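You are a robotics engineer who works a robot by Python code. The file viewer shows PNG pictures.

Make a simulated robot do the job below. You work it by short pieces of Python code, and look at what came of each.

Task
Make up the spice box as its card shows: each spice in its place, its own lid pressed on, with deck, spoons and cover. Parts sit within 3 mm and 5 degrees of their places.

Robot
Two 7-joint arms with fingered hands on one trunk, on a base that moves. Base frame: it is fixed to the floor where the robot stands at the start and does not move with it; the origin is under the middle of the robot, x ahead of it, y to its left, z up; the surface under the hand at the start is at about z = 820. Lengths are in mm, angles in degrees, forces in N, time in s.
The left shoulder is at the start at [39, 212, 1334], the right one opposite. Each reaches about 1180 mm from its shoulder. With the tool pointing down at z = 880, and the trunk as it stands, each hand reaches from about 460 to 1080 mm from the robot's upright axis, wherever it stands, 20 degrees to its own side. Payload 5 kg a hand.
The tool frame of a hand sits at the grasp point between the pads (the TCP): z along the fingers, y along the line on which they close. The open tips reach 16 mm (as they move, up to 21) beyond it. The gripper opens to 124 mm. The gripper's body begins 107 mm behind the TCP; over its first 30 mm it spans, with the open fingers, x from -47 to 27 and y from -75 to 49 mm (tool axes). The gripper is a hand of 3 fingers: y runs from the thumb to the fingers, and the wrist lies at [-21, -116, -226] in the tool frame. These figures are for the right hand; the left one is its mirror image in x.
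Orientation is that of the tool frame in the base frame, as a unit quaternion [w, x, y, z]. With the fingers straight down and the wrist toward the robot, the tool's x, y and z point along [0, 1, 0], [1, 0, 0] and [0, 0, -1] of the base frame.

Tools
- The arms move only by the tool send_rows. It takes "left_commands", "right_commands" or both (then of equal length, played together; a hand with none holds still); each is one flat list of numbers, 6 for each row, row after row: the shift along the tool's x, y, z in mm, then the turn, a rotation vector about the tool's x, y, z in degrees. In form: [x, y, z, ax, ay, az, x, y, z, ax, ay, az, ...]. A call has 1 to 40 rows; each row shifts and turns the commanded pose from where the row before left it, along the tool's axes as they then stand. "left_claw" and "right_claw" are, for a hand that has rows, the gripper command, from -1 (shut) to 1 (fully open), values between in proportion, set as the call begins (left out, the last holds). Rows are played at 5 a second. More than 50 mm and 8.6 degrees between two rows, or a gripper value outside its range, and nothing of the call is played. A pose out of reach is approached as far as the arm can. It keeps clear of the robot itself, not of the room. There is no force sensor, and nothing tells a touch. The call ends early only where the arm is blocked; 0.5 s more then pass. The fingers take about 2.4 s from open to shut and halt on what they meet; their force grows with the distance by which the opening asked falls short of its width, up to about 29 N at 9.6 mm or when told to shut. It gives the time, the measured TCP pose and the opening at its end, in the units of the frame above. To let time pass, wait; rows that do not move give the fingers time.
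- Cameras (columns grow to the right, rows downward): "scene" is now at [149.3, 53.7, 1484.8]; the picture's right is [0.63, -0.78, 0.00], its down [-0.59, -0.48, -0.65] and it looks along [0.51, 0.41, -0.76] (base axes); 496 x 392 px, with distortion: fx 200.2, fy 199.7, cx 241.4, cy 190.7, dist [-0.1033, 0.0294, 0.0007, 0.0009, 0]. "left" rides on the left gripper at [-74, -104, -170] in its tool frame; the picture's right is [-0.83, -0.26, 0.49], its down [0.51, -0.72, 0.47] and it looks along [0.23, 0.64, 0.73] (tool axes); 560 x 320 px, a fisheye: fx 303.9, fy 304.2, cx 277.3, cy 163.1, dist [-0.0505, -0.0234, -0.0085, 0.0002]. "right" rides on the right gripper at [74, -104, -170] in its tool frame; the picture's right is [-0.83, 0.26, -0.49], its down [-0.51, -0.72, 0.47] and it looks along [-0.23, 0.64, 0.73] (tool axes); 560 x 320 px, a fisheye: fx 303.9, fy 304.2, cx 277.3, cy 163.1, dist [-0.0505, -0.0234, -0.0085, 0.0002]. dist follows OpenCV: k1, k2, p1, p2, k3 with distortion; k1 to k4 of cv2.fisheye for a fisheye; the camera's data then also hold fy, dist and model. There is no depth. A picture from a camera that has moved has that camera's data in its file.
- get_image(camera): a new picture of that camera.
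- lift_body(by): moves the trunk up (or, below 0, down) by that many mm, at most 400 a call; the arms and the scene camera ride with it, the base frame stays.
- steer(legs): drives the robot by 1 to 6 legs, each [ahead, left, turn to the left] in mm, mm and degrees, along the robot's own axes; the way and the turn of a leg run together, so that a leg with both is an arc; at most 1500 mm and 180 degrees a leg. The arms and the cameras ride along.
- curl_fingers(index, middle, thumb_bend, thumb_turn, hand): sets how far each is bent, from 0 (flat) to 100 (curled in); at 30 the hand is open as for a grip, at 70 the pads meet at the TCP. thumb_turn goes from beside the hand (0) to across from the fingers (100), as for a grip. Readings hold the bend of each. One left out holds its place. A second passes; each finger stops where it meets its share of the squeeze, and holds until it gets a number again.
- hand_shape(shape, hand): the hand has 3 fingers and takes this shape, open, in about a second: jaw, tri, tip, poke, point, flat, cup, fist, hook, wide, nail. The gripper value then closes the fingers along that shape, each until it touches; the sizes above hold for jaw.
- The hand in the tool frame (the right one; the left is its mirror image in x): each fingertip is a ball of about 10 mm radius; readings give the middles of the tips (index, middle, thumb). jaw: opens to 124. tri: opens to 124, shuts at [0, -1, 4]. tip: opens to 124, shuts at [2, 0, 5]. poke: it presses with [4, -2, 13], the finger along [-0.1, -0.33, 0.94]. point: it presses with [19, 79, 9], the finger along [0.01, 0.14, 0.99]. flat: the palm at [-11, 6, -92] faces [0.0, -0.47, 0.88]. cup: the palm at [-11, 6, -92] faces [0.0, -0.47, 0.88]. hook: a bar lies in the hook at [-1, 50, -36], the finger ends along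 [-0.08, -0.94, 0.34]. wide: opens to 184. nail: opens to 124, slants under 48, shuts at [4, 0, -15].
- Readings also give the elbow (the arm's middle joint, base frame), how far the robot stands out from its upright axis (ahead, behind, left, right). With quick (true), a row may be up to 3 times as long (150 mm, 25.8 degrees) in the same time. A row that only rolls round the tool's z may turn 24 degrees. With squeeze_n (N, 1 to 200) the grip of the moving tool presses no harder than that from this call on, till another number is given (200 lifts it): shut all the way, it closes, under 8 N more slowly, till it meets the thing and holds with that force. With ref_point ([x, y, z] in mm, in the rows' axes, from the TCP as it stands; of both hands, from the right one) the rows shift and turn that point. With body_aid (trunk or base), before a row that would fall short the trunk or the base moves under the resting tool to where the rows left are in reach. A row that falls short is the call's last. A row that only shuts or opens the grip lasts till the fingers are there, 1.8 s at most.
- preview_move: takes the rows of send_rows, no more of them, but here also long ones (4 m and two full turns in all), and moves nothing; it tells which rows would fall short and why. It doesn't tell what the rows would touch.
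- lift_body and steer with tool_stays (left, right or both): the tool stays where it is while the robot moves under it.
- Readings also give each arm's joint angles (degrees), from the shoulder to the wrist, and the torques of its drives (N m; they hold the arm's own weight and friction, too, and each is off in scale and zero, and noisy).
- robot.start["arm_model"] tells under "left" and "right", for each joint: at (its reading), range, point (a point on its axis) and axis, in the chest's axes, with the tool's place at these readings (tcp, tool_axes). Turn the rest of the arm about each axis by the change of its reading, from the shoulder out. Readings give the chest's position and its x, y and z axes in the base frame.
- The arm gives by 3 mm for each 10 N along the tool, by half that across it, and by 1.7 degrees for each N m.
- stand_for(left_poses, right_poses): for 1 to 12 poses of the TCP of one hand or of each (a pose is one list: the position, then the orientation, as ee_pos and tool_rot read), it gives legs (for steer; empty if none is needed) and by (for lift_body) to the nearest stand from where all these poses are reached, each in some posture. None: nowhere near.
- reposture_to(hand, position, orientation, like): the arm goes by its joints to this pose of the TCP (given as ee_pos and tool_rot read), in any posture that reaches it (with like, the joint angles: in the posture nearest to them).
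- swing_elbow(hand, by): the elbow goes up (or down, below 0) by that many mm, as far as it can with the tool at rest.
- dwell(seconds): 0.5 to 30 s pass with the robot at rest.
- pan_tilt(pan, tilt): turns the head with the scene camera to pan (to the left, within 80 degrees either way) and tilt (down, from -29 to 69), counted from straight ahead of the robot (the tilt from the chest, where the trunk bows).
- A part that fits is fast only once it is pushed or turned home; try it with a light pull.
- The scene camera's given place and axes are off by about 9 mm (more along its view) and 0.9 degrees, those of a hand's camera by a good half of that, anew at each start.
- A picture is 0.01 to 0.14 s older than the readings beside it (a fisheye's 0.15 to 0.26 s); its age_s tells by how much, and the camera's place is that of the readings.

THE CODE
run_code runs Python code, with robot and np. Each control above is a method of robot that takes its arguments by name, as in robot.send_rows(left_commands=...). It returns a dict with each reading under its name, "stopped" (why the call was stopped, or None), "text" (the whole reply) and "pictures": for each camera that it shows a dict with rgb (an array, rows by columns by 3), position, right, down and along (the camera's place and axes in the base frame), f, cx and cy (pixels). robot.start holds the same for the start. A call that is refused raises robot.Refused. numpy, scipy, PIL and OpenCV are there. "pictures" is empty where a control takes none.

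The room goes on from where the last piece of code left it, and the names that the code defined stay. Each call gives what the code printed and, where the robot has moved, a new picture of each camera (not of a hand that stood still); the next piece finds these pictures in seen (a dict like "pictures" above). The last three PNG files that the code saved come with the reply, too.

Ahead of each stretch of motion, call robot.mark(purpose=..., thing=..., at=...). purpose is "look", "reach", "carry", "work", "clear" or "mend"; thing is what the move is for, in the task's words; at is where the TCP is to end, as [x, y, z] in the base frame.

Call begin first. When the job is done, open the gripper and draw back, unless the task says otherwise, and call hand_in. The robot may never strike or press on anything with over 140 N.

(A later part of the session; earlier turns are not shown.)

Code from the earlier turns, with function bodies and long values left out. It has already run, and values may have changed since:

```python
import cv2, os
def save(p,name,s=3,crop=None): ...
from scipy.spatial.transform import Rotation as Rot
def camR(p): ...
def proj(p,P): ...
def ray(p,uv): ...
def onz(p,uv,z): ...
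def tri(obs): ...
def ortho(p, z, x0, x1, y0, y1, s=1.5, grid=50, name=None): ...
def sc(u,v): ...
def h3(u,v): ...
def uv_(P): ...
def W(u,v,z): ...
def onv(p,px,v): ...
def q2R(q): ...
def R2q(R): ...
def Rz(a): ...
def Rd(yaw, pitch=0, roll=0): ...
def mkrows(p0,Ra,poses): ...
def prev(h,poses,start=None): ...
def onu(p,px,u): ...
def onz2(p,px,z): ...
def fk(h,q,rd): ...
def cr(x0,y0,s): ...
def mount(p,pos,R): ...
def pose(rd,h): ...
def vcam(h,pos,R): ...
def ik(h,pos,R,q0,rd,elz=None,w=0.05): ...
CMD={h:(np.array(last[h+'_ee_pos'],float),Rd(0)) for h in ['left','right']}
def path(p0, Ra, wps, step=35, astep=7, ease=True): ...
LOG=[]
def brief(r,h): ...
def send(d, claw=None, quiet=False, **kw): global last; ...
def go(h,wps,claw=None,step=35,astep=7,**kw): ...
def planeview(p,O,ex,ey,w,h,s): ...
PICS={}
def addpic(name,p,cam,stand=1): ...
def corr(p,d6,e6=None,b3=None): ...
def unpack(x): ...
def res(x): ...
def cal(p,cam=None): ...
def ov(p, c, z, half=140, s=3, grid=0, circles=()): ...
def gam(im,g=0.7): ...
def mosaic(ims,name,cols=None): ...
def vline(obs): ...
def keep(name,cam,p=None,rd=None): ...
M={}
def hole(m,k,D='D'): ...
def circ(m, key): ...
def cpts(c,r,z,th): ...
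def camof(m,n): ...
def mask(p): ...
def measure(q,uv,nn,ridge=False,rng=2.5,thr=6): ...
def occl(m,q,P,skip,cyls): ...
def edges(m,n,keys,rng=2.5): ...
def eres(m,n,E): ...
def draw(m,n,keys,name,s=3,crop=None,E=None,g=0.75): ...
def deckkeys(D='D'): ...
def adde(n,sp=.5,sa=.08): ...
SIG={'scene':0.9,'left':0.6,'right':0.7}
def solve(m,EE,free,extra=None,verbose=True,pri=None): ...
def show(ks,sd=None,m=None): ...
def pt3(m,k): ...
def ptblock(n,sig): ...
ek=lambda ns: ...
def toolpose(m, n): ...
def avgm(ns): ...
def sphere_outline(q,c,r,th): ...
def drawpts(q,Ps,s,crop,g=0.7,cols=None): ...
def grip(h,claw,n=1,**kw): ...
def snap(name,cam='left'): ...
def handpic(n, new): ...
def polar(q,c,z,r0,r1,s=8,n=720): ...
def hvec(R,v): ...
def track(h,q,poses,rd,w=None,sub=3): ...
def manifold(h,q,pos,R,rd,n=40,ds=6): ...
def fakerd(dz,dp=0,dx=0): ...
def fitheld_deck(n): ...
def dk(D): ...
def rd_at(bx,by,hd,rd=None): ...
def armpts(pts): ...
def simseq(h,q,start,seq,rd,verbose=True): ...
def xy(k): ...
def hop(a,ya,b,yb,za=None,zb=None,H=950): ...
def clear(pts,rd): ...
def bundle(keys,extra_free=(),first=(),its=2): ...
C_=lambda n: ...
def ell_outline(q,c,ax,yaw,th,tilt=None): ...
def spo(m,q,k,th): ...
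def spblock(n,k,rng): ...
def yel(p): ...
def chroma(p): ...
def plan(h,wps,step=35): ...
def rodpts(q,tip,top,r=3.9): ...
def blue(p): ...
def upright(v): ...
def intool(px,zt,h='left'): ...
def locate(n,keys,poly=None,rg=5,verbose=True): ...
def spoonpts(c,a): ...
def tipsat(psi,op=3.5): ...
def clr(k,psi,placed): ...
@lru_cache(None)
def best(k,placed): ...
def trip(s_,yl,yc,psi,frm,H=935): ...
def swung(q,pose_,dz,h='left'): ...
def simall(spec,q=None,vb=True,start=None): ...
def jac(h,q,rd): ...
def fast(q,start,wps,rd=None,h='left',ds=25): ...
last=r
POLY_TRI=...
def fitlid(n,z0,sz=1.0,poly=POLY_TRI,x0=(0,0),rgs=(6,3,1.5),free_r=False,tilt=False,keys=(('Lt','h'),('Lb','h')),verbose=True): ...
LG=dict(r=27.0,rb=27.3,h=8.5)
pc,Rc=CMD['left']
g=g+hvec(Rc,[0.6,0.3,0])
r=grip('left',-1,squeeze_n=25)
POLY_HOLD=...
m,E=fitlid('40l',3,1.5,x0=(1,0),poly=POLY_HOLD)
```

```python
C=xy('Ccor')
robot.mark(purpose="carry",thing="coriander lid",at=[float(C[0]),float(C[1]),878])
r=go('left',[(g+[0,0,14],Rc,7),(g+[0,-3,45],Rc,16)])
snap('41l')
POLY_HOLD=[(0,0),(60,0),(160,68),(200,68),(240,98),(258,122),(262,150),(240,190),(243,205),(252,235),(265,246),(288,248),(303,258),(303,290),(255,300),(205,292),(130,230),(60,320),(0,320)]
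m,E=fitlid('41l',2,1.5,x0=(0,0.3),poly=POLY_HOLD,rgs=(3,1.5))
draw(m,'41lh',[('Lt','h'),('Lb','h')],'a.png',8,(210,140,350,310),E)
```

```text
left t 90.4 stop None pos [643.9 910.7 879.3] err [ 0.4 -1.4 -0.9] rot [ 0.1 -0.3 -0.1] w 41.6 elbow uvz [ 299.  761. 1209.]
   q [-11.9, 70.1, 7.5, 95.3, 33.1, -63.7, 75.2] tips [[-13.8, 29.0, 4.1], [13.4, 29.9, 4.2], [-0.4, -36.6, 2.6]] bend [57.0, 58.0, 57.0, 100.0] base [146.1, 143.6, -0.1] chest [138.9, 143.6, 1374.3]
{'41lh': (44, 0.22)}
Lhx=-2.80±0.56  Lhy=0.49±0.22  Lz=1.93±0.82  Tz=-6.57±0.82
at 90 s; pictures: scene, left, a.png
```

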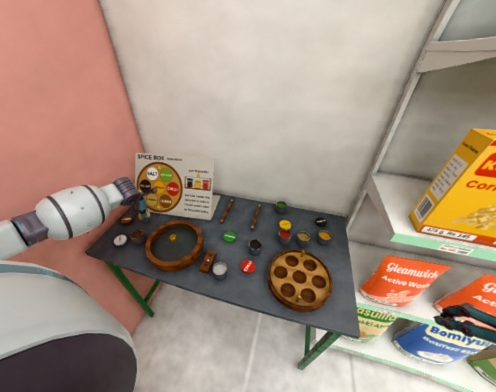

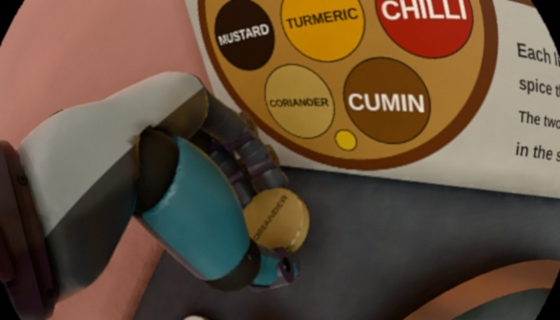

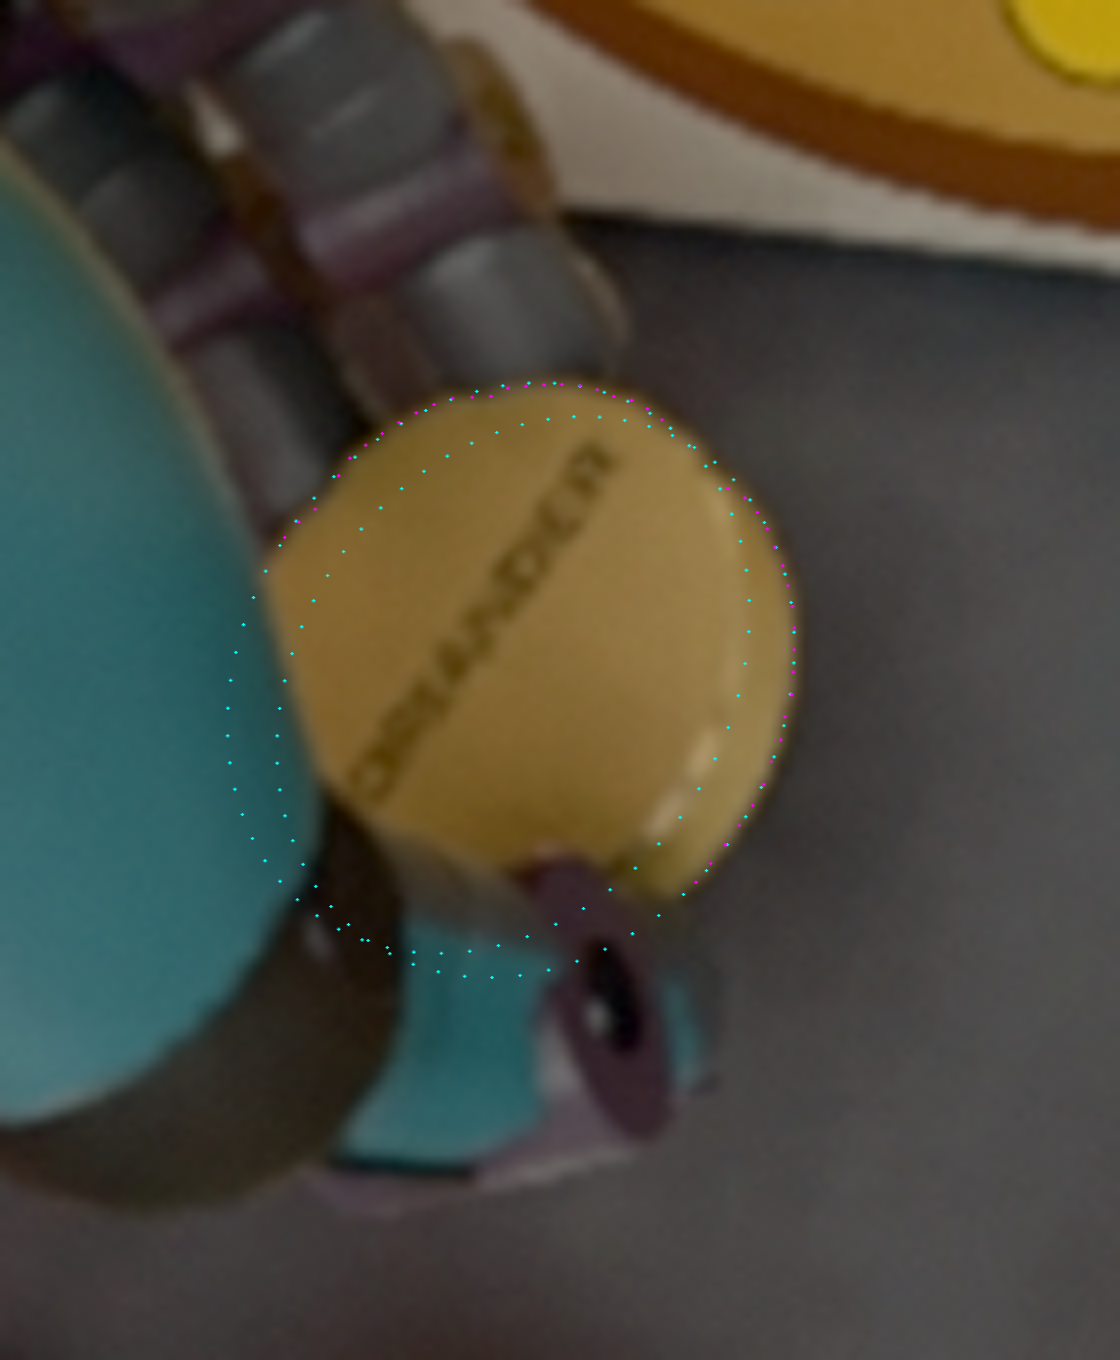

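```python
RC=Rd(-5)
pp=np.r_[C,897.]-hvec(RC,[-2.8,0.5,0])-[1.8,-0.5,0]
wps=[(g+[6,-25,88],Rc,30),((750,560,938),Rd(33),38),(pp+[-8,22,28],RC,38),(pp+[0,0,12],RC,25),(pp,RC,6)]
print(fast(last['left_joint angles'],CMD['left'],wps))
r=go('left',wps)
snap('42l');snap('42r','right')
save(gam(PICS['42l']['rgb']),'a.png',8,(220,160,360,300))
save(gam(PICS['42r']['rgb']),'b.png',14,(210,30,290,110))
```

```text
(array([ 46.9,  25.6, -46.9,  96.6,  20.4, -76.4,  41.5]), {'jl': 27, 'q2': 72, 'lsh': 68, 'rsh': 218, 'wall': 92, 'tab': 71, 'body': 159}, [array([ 298.,  766., 1221.]), array([ 399.,  685., 1117.]), array([ 543.,  473., 1045.]), array([ 552.,  446., 1043.]), array([ 553.,  436., 1040.])])
left t 95.9 stop None pos [879.7 206.7 896.3] err [ 0.2 -1.1 -0.7] rot [-0.3 -0.1 -0.2] w 41.6 elbow uvz [ 548.  433. 1036.]
   q [46.8, 25.4, -46.6, 96.8, 20.2, -76.3, 41.5] tips [[-12.4, 28.3, 5.5], [12.1, 28.2, 4.9], [-0.7, -37.3, 4.0]] bend [57.0, 58.0, 57.0, 100.0] base [146.1, 143.7, -0.1] chest [139.3, 144.0, 1374.1]
at 96 s; pictures: scene, left, a.png, b.png
```

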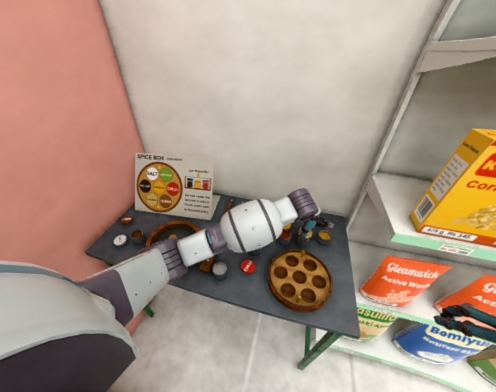

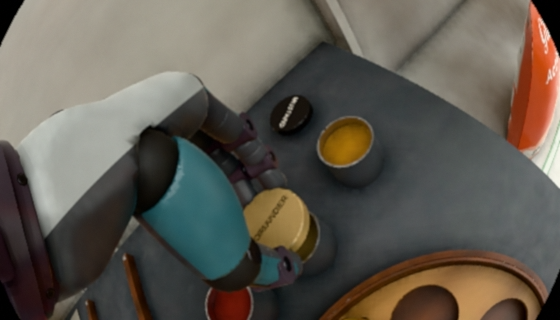

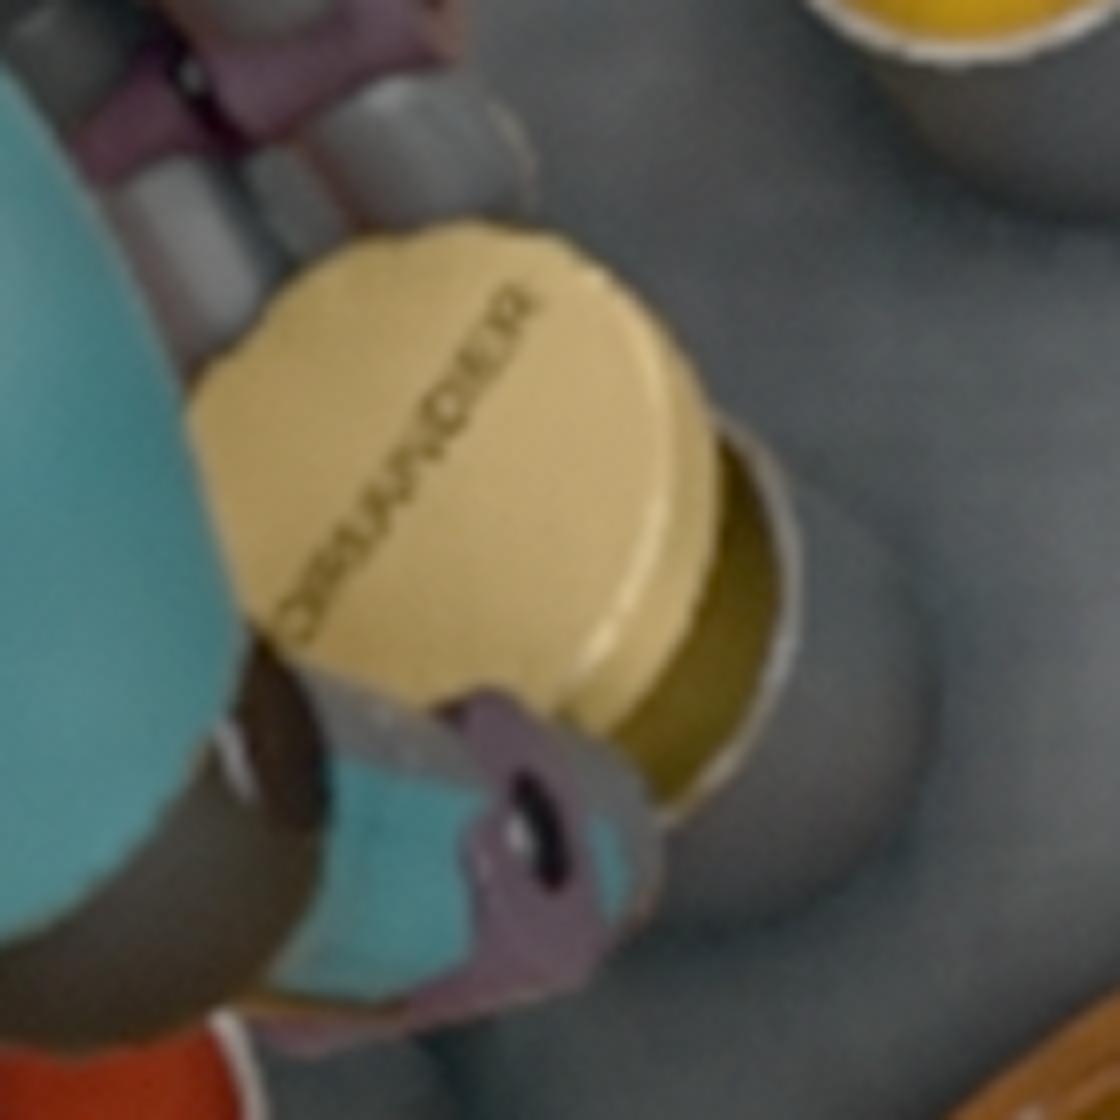

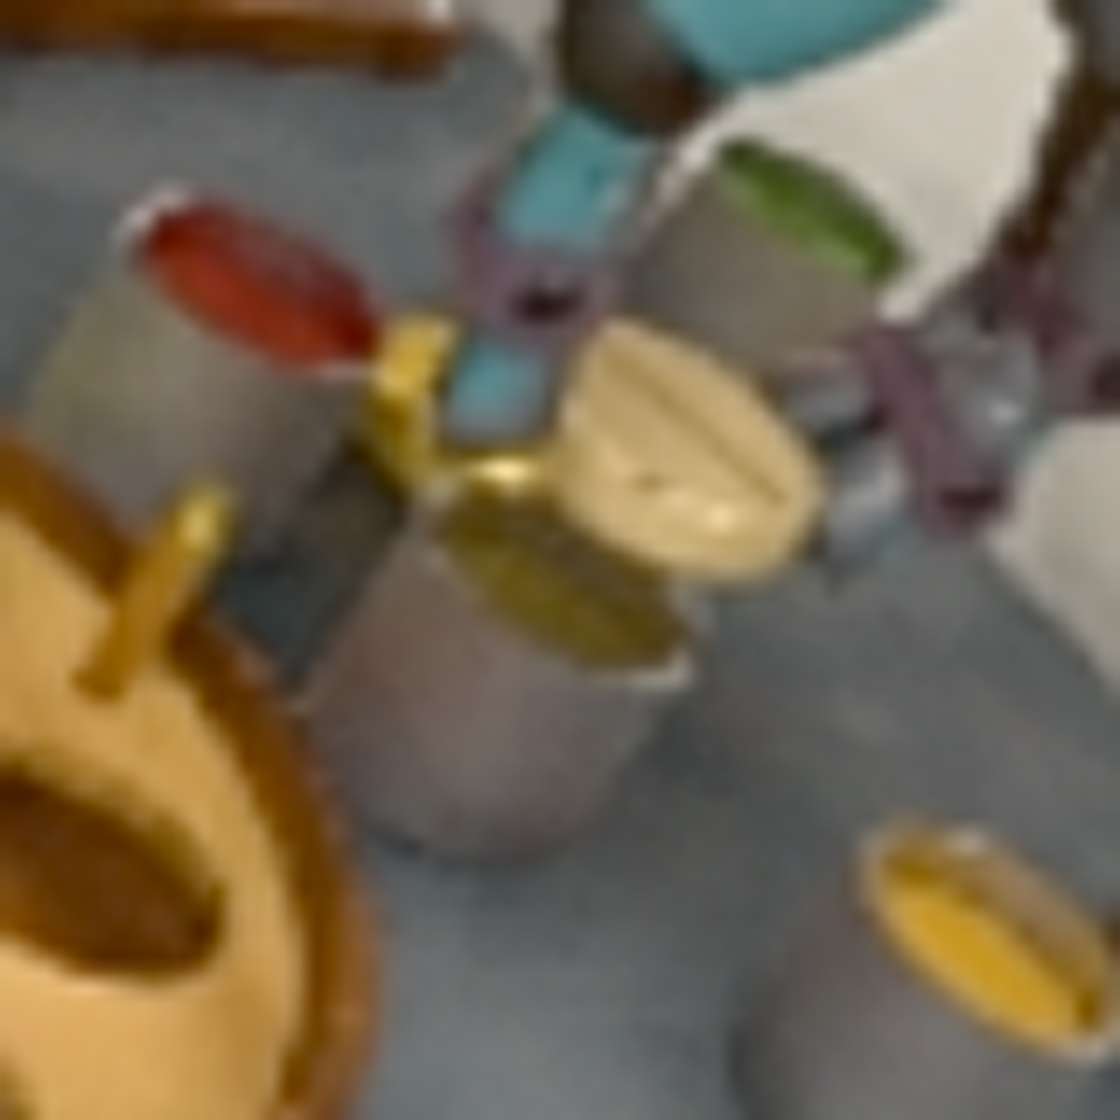

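```python
def tiltR(a,b): return Rot.from_rotvec([-b,a,0],degrees=True).as_matrix()   # axis leans by a toward +x, b toward +y
def rcirc(m,pre,r,dz,th_):
    return np.array([m[pre+'x'],m[pre+'y'],m[pre+'z']])+cpts((0,0),r,dz,th_)@tiltR(m[pre+'a'],m[pre+'b']).T
def rblock(m,n,pre,circles,rng,poly=None,ridge=False):
    q=camof(m,n); 
    if poly is not None: q['poly']=poly
    mk=mask(q); out=[]
    for r_,dz,side in circles:
        val=lambda mm,v:mm[v] if isinstance(v,str) else v
        npx=np.linalg.norm(np.diff(proj(q,rcirc(m,pre,val(m,r_),val(m,dz),np.linspace(0,2*np.pi,25))),axis=0),axis=1).sum()
        t_=np.linspace(0,2*np.pi,int(np.clip(npx/2,24,200)),endpoint=False)
        P=rcirc(m,pre,val(m,r_),val(m,dz),t_); No=rcirc(m,pre,val(m,r_)+1,val(m,dz),t_)-P; v=q['position']-P; face=(v*No).sum(1)/np.linalg.norm(v,axis=1)
        sel={'far':face<0.0,'near':face>0.0,'all':face<9,'ridge':face<9}[side]
        uv=proj(q,P); tg=proj(q,rcirc(m,pre,val(m,r_),val(m,dz),t_+.01))-uv; nn=np.stack([tg[:,1],-tg[:,0]],-1); nn/=np.linalg.norm(nn,axis=1,keepdims=True)+1e-9
        nn*=np.sign(((proj(q,P+No)-uv)*nn).sum(1))[:,None]
        ii=np.round(uv).astype(int); sel&=(ii[:,0]>=0)&(ii[:,1]>=0)&(ii[:,0]<mk.shape[1])&(ii[:,1]<mk.shape[0]); sel[sel]&=mk[ii[sel,1],ii[sel,0]]>0
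        if sel.sum()<2: continue
        e,ok,pol,st=measure(q,uv[sel],nn[sel],ridge=side=='ridge',rng=rng,thr=7)
        if ok.sum(): out.append((r_,dz,t_[sel][ok],e[ok],nn[sel][ok]))
    sg=SIG[q['cam']]
    def f(mm):
        qq=camof(mm,n); return np.concatenate([((proj(qq,rcirc(mm,pre,val(mm,a),val(mm,b),t_))-e)*nn).sum(1)/sg for a,b,t_,e,nn in out]+[np.zeros(0)])
    return f,(np.concatenate([o[3] for o in out]) if out else np.zeros((0,2)))
def drawr(m,n,sets,s,crop,pts=None,g=.8):
    q=camof(m,n); t_=np.linspace(0,2*np.pi,48,endpoint=False); v=lambda x:m[x] if isinstance(x,str) else x
    im=drawpts(q,[rcirc(m,pre,v(r_),v(dz),t_) for pre,cs in sets for r_,dz,_ in cs],s,crop,g)
    if pts is not None:
        for u in (pts-crop[:2]+.5)*s-.5: cv2.circle(im,(int(u[0]*16),int(u[1]*16)),20,(255,0,255),-1,cv2.LINE_AA,4)
    return im
POLY_L=[(0,0),(60,0),(160,68),(200,68),(240,98),(258,122),(280,150),(290,178),(286,191),(270,196),(255,206),(247,212),(254,237),(266,244),(285,243),(300,251),(306,262),(303,290),(255,300),(205,292),(130,230),(60,320),(0,320)]
LIDC=[(27.0,0,'far'),(27.3,-8.5,'near')]
def lidmask(n):  # the held lid, for fits of the background
    return [[(240,205),(255,190),(285,183),(305,195),(313,215),(312,235),(300,255),(250,245)]]
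PICS['42l']['occ']=lidmask('42l'); PICS['42l']['poly']=POLY_L
t,R=locate('42l',[('Cr','cor'),('Cr','tur'),('Cr','chi'),('Lt','mus'),('Lb','mus')]+dk('E'),rg=3); print(t,t-CMD['left'][0])
PICS['42r']['occ']=[[(243,20),(300,20),(290,72),(268,74),(250,72),(240,62)],[(135,55),(152,55),(150,88),(135,88)],[(212,60),(230,60),(222,82),(212,82)]]; locate('42r',dk('E')+[('Cr','tur'),('Cr','sal'),('Cr','mus'),('Cr','chi')],rg=2)
PICS['42l']['occ']=[]; PICS['42r']['occ']=[[(240,50),(252,50),(251,66),(240,66)]]
m=dict(M); c0=t+hvec(R,[-2.8,0.5,1.9]); m.update(Hx=c0[0],Hy=c0[1],Hz=c0[2],Ha=0.,Hb=0.)
for rg in (2.5,1.5,1.2):
    bl={n:rblock(m,n,'H',LIDC,rg) for n in('42l','42r')}
    sd=solve(m,{},['Hx','Hy','Hz','Ha','Hb'],[b for b,_ in bl.values()],verbose=False,pri={'Hz':(c0[2],1.5),'Ha':(0,5),'Hb':(0,5)})
show(['Hx','Hy','Hz','Ha','Hb'],sd,m); print('cup',xy('Ccor'),M['Cz'])
m.update(Kx=M['Ccorx'],Ky=M['Ccory'],Kz=M['Cz'],Ka=0.,Kb=0.)
mosaic([drawr(m,'42l',[('H',LIDC),('K',[(25.2,0,0)])],8,(232,175,337,280),bl['42l'][1]),drawr(m,'42r',[('H',LIDC),('K',[(25.2,0,0)])],20,(234,44,276,86),bl['42r'][1])],'a.png')
```

```text
{'42l': (183, 0.26)}
[881.3 206.2 901.9] [ 1.8 -1.7  4.9]
{'42r': (184, 0.26)}
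Hx=878.24±0.42  Hy=206.49±0.19  Hz=904.73±0.60  Ha=-2.22±1.54  Hb=-2.72±1.34
cup [878.6 208.1] 869.9421103418543
at 96 s; pictures: a.png
```

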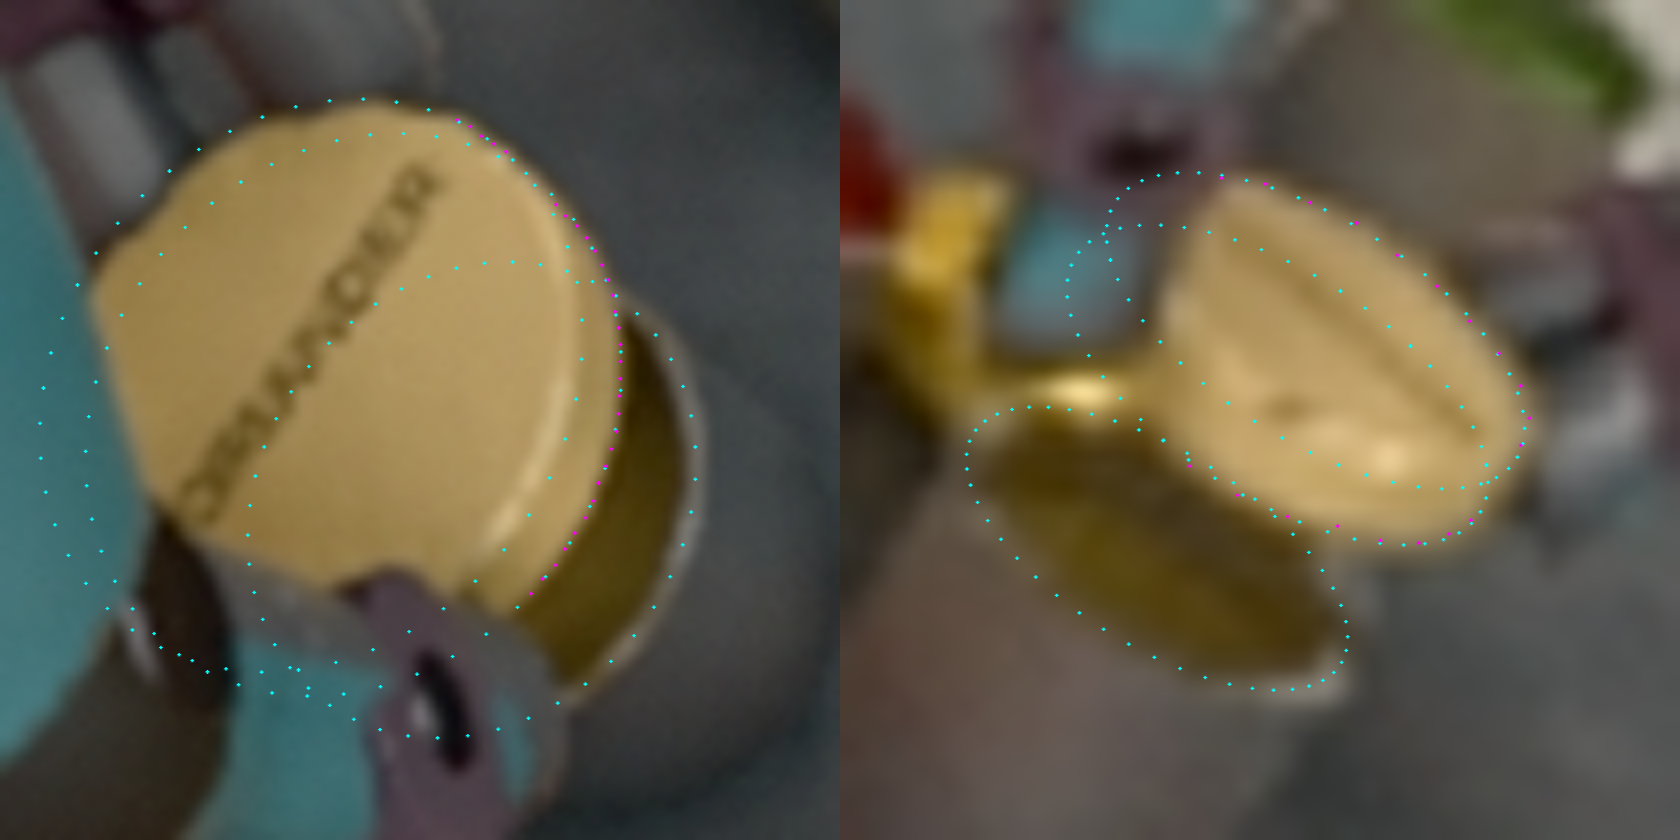

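```python
import inspect,time
save(PICS['42l'],'a.png',2); save(PICS['42r'],'b.png',2); p=robot.get_image(camera='scene'); print(p.keys()); 
pp=p['pictures']['scene']; save(pp,'c.png',2)
```

```text
dict_keys(['stopped', 'text', 'taken', 'pictures'])
at 96 s; pictures: a.png, b.png, c.png
```

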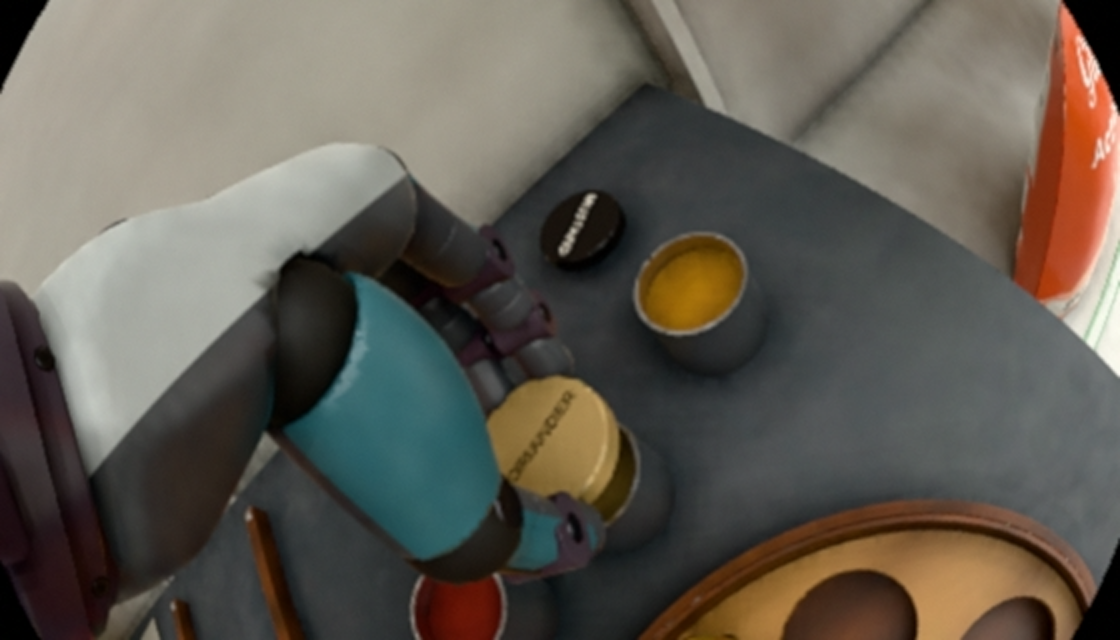

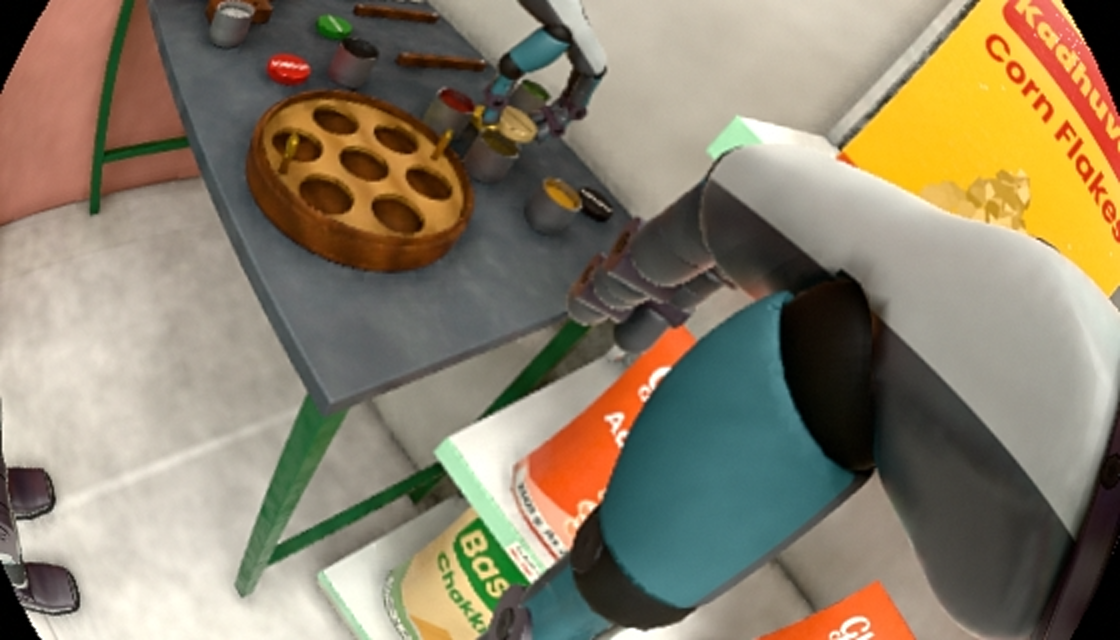

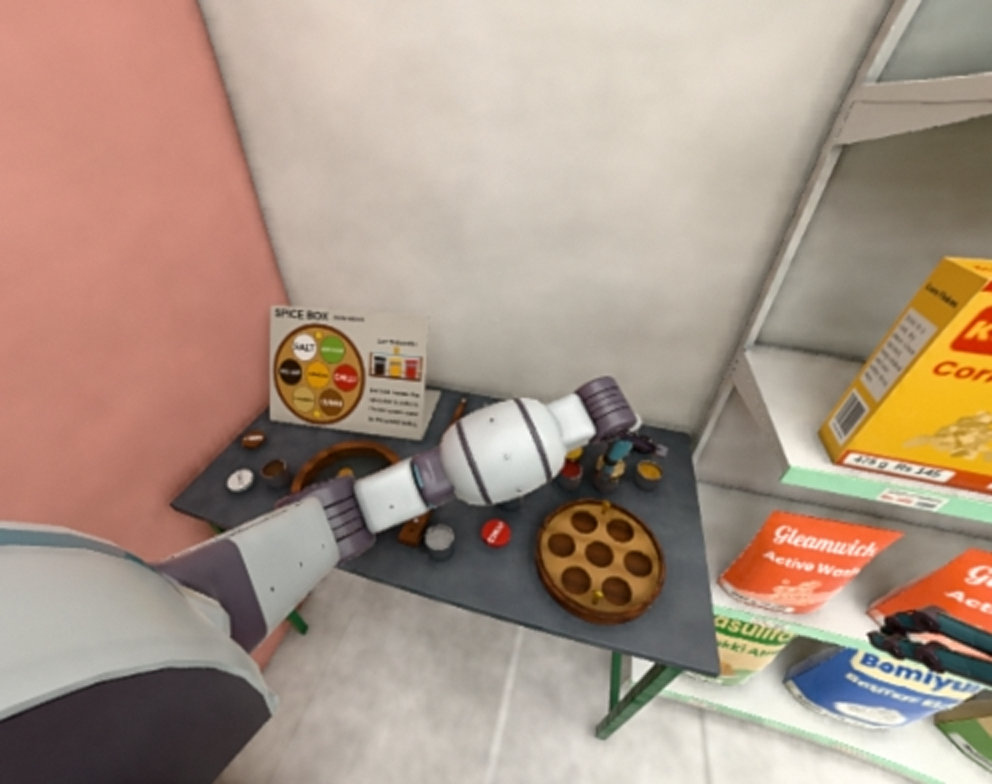

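```python
save(gam(PICS['42l']['rgb'],.75),'a.png',8,crop=(225,170,355,290)); save(gam(PICS['42r']['rgb'],.75),'b.png',12,crop=(205,30,315,125))
print(CMD['left'], last['left_ee_pos'] if 'left_ee_pos' in last else [k for k in last])
print(LG)
print(last['text'])
```

```text
(array([879.5, 207.8, 897. ]), array([[ 0.1,  1. ,  0. ],
       [ 1. , -0.1,  0. ],
       [ 0. ,  0. , -1. ]])) [879.7, 206.7, 896.3]
{'r': 27.0, 'rb': 27.3, 'h': 8.5}
time_s: 95.9
left_ee_pos: [879.7, 206.7, 896.3]
left_tool_rot: [0.003, 0.738, 0.674, -0.001]
left_gripper_width: 41.6
left_shape: tri
left_bend: [57.0, 58.0, 57.0, 100.0]
left_fingertips: [[-12.4, 28.3, 5.5], [12.1, 28.2, 4.9], [-0.7, -37.3, 4.0]]
left_joint angles: [46.8, 25.4, -46.6, 96.8, 20.2, -76.3, 41.5]
left_joint torques: [27.87, 1.04, 13.36, 9.19, -0.62, 1.74, 0.35]
left_elbow: [448.3, 535.2, 1036.3]
right_ee_pos: [570.3, -199.4, 1036.0]
right_tool_rot: [0.033, 0.381, 0.92, 0.08]
right_gripper_width: 123.7
right_shape: jaw
right_bend: [30.0, 30.0, 30.0, 97.0]
right_fingertips: [[8.8, 71.2, 4.4], [-16.6, 71.9, 5.2], [0.0, -71.7, 2.3]]
right_joint angles: [-1.9, 115.6, -27.1, 133.7, 44.2, 2.6, 37.0]
right_joint torques: [20.15, 30.24, 8.86, 2.48, 0.28, 1.3, -0.19]
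right_elbow: [227.2, -508.6, 1555.1]
left joints allow a turn about the tool's z of: [200.0, -70.0]
trunk travel left (down, up): [-554.0, 10.0]
robot x, y, heading: [146.1, 143.7, -0.1]
stands out: [810.0, 260.0, 488.0, 744.0]
chest position: [139.3, 144.0, 1374.1]
chest axes: [[0.9872, -0.0015, -0.1592], [0.0015, 1.0, -0.0002], [0.1592, 0.0, 0.9872]]
head pan, tilt: [28.1, 38.0]
at 96 s; pictures: a.png, b.png
```

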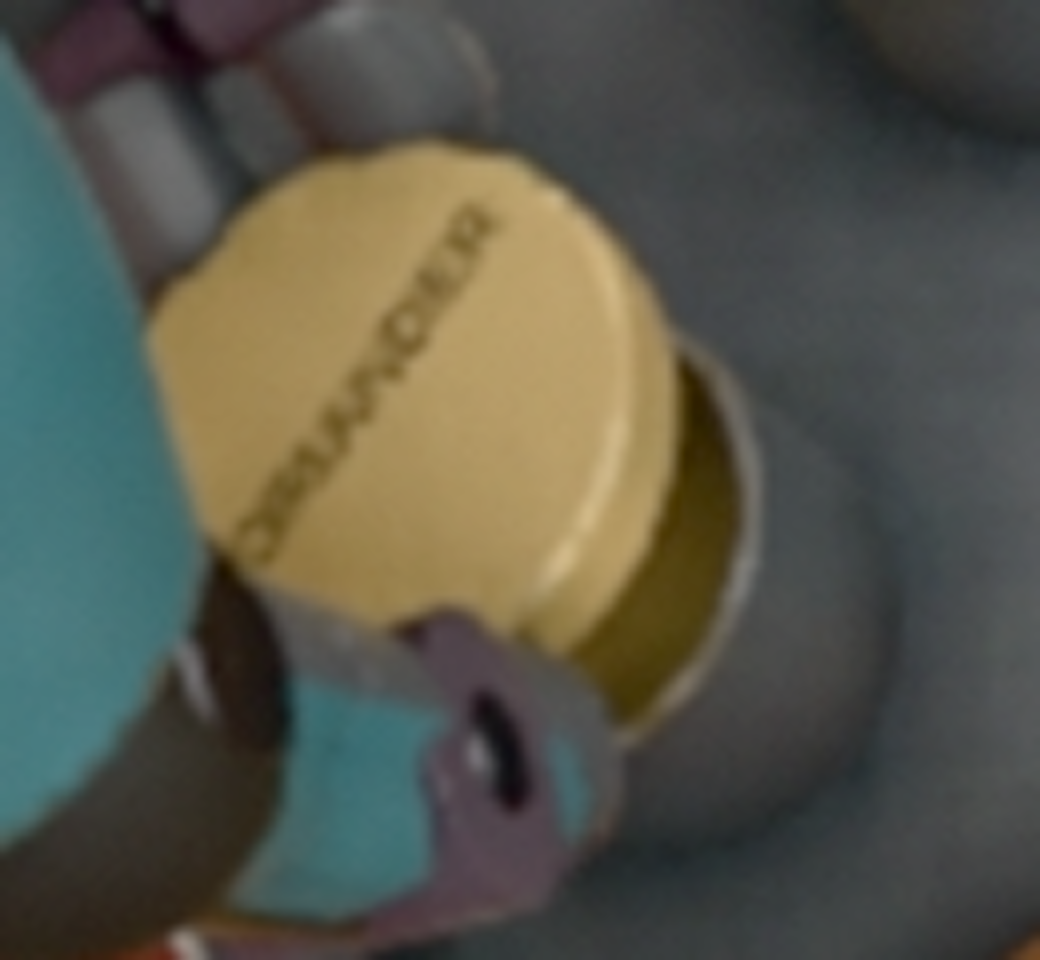

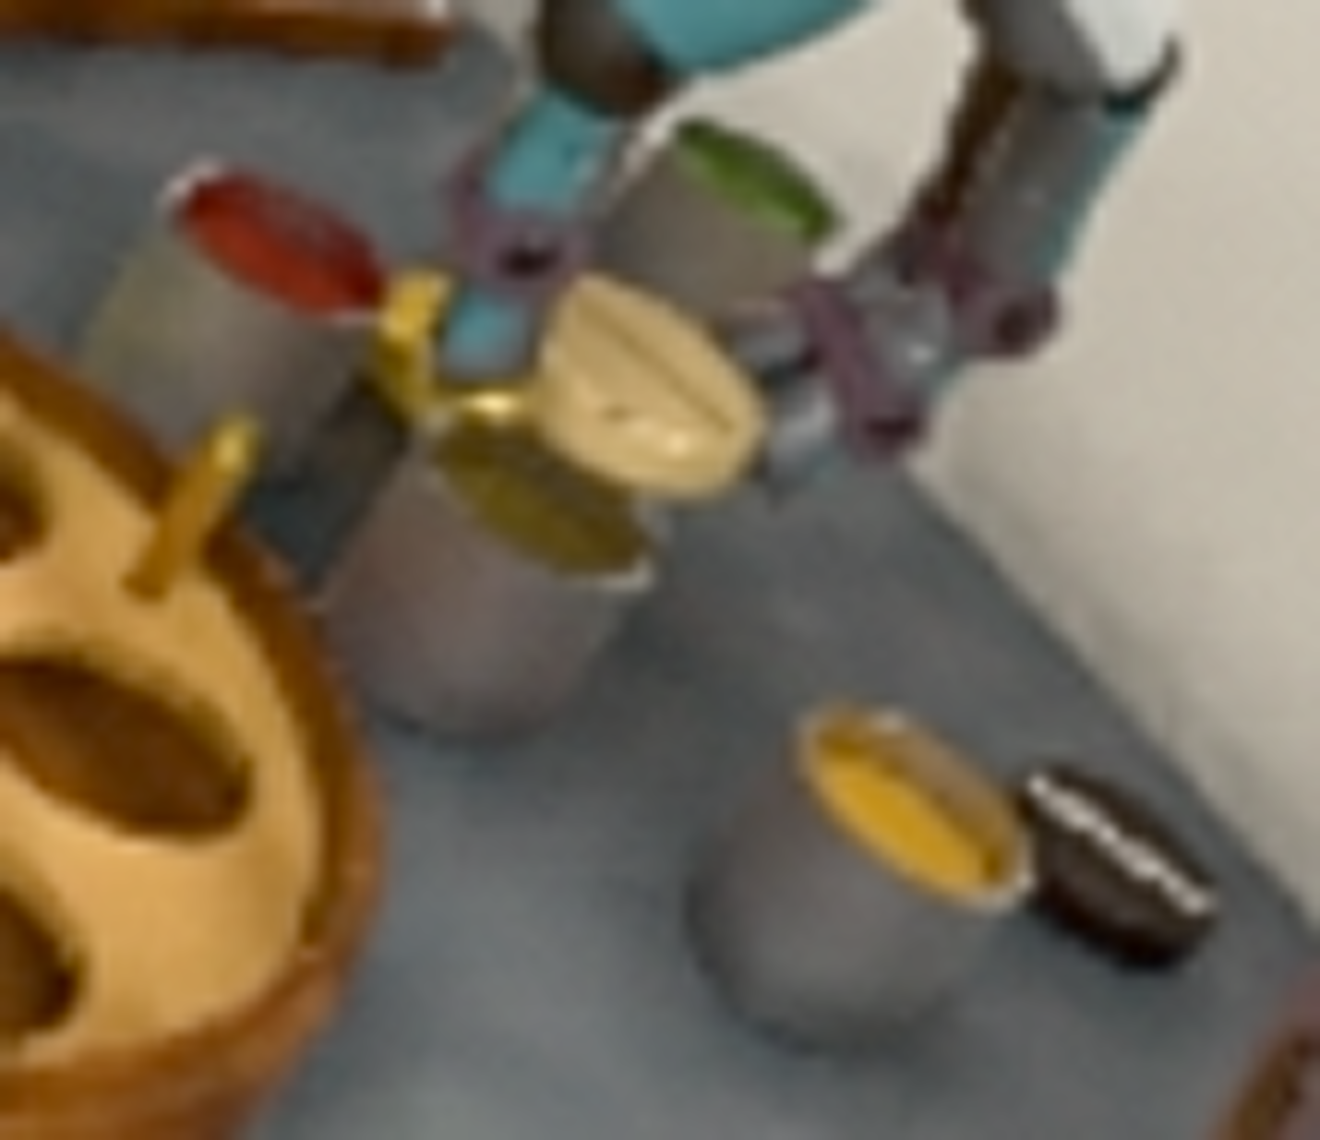

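```python
RC=CMD['left'][1]
robot.mark(purpose='carry',thing='coriander lid',at=[879.8,209.3,884])
r=go('left',[((879.8,209.3,884),RC)],step=7)
snap('43l','left'); snap('43r','right')
save(gam(PICS['43l']['rgb'],.75),'a.png',8,crop=(225,170,355,290)); save(gam(PICS['43r']['rgb'],.75),'b.png',12,crop=(205,30,315,125))
print(last['left_joint torques'])
```

```text
left t 96.8 stop None pos [878.4 207.9 884.2] err [-1.4 -1.4  0.2] rot [-0.3 -0.1 -0.2] w 41.6 elbow uvz [ 547.  434. 1031.]
   q [46.0, 25.5, -46.7, 96.1, 19.7, -75.0, 41.4] tips [[-12.4, 28.3, 5.5], [12.1, 28.2, 4.9], [-0.7, -37.3, 4.0]] bend [57.0, 58.0, 57.0, 100.0] base [146.1, 143.7, -0.1] chest [139.2, 143.8, 1374.2]
[25.94, 1.59, 13.43, 9.12, -0.68, 1.65, 0.21]
at 97 s; pictures: scene, left, a.png, b.png
```

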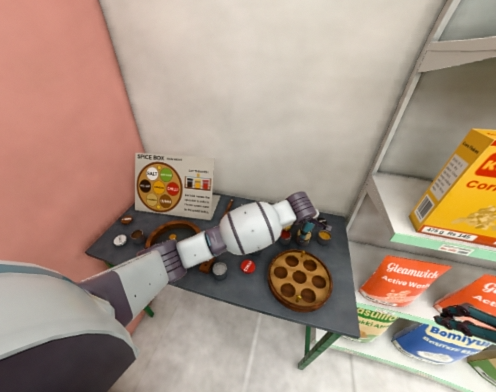

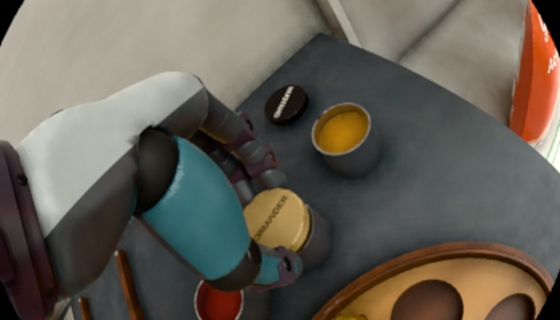

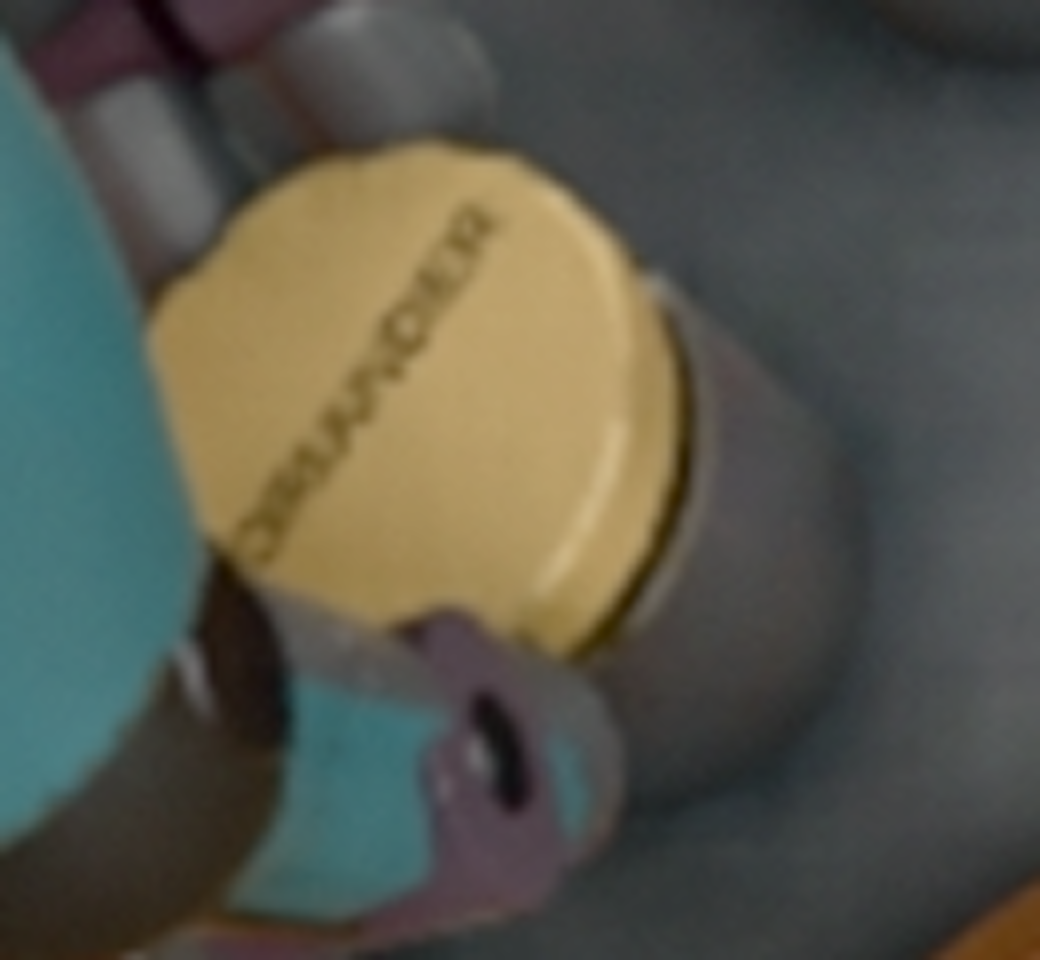

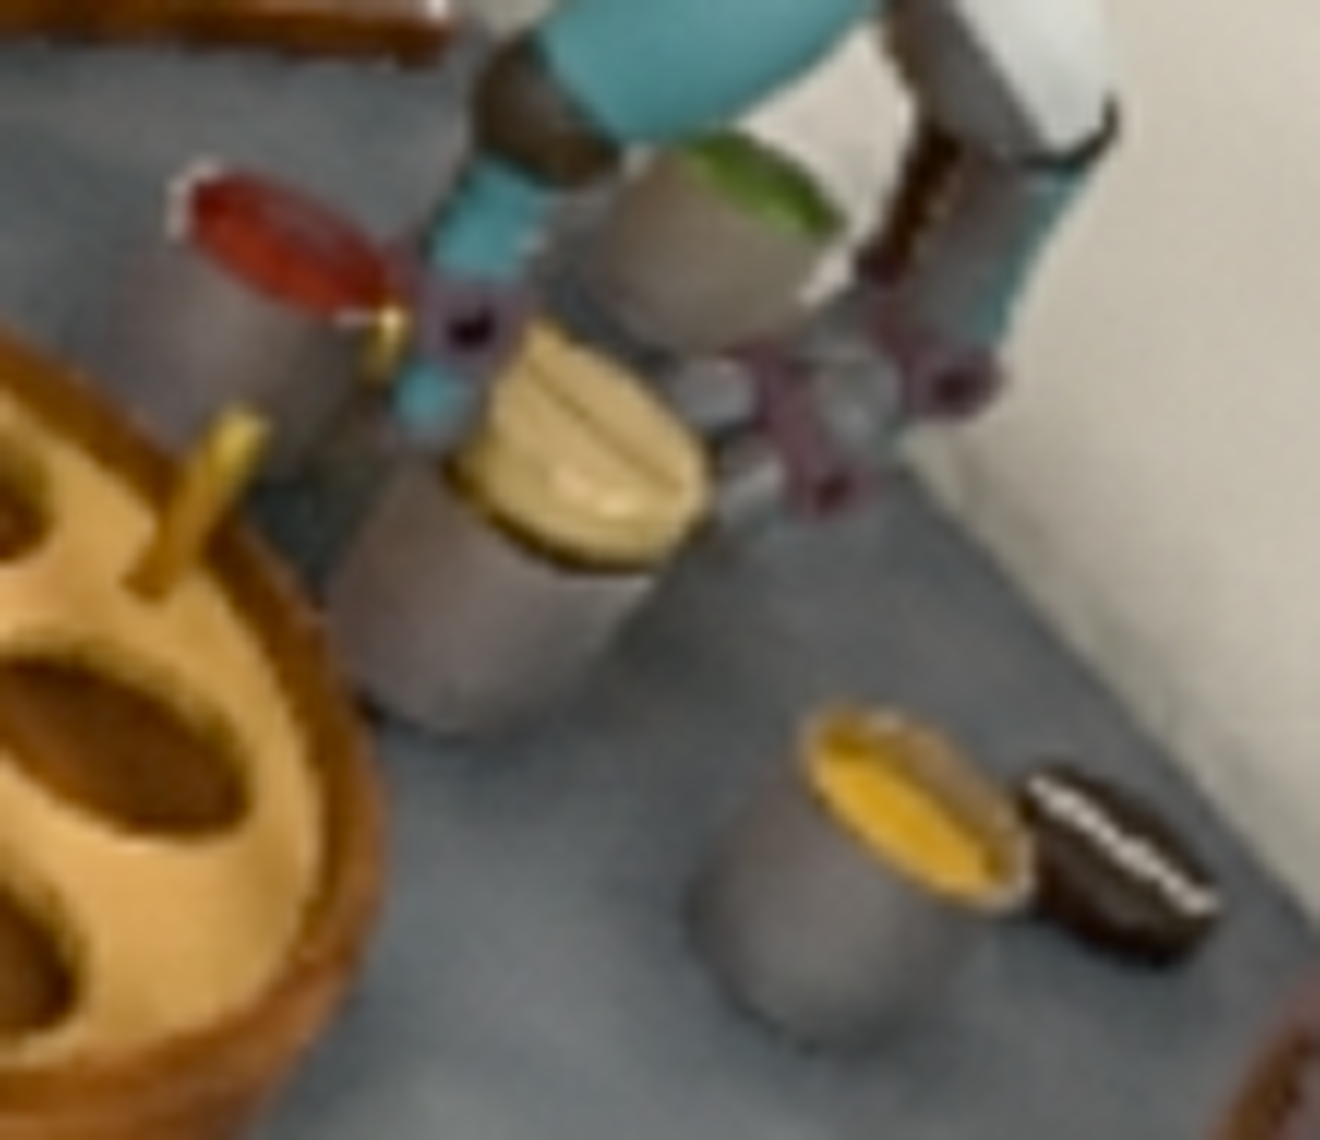

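```python
POLY_LID=PICS['42l']['poly']
def relfit(nl,nr,s,kl,kr,x0,occr=(),h=8.5,free_h=False,name='a.png',cropr=None):
    m=M; PICS[nl]['poly']=POLY_LID; PICS[nl]['occ']=lidmask(nl)
    tp,tR=locate(nl,kl,rg=4); print('true-cmd',(tp-CMD['left'][0]).round(1))
    if nr:
        PICS[nr]['occ']=list(occr); locate(nr,kr,rg=3)
    m=dict(M); m.update(Qx=x0[0],Qy=x0[1],Qz=x0[2],Qa=0.,Qb=0.,Qh=-h,Kx=M['C'+s+'x'],Ky=M['C'+s+'y'],Kz=M['Cz'],Ka=0.,Kb=0.)
    PICS[nl]['occ']=[]
    LC=[(27.0,0,'far'),(27.3,'Qh','near')]
    for rg in (3,1.8,1.2):
        ex=[];pts={}
        for n in [nl]+([nr] if nr else []):
            f,p1=rblock(m,n,'Q',LC,rg); ex.append(f); pts[n]=p1
        sd=solve(m,{},['Qx','Qy','Qz','Qa','Qb','Qh'],ex,verbose=False,pri={'Qa':(0,2),'Qb':(0,2),'Qh':(-h,2 if free_h else .05),'Qz':(x0[2],4)})
    show(['Qx','Qy','Qz','Qa','Qb','Qh'],sd,m); print('cup',m['Kx'],m['Ky'],[np.std(f(m)).round(2) for f in ex])
    ims=[drawr(m,nl,[('Q',LC),('K',[(25.2,0,0)])],8,(230,175,340,275),pts[nl])]
    if nr:
        c=proj(C_(nr),np.array([[m['Qx'],m['Qy'],m['Qz']]]))[0].astype(int)
        ims.append(drawr(m,nr,[('Q',LC),('K',[(25.2,0,0)])],16,(c[0]-28,c[1]-22,c[0]+27,c[1]+28),pts[nr]))
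    mosaic(ims,name); return m
kr=dk('E')+[('Cr','tur'),('Cr','sal'),('Cr','mus'),('Cr','chi')]
m=relfit('43l','43r','cor',[('Cr','cor'),('Cr','tur'),('Cr','chi'),('Lt','mus'),('Lb','mus'),('Eht','hR'),('Ehb','hR'),('Ehb','hFR')],kr,(878,208,887),occr=[[(234,50),(248,50),(246,68),(234,68)]],free_h=True)
```

```text
{'43l': (176, 0.34)}
true-cmd [ 0.8 -0.4  1.6]
{'43r': (197, 0.27)}
Qx=878.55±0.47  Qy=209.65±0.25  Qz=887.74±0.79  Qa=-0.41±1.49  Qb=-2.48±1.35  Qh=-10.12±1.18
cup 878.5596969234956 208.08352192635724 [np.float64(0.38), np.float64(0.29)]
at 97 s; pictures: a.png
```

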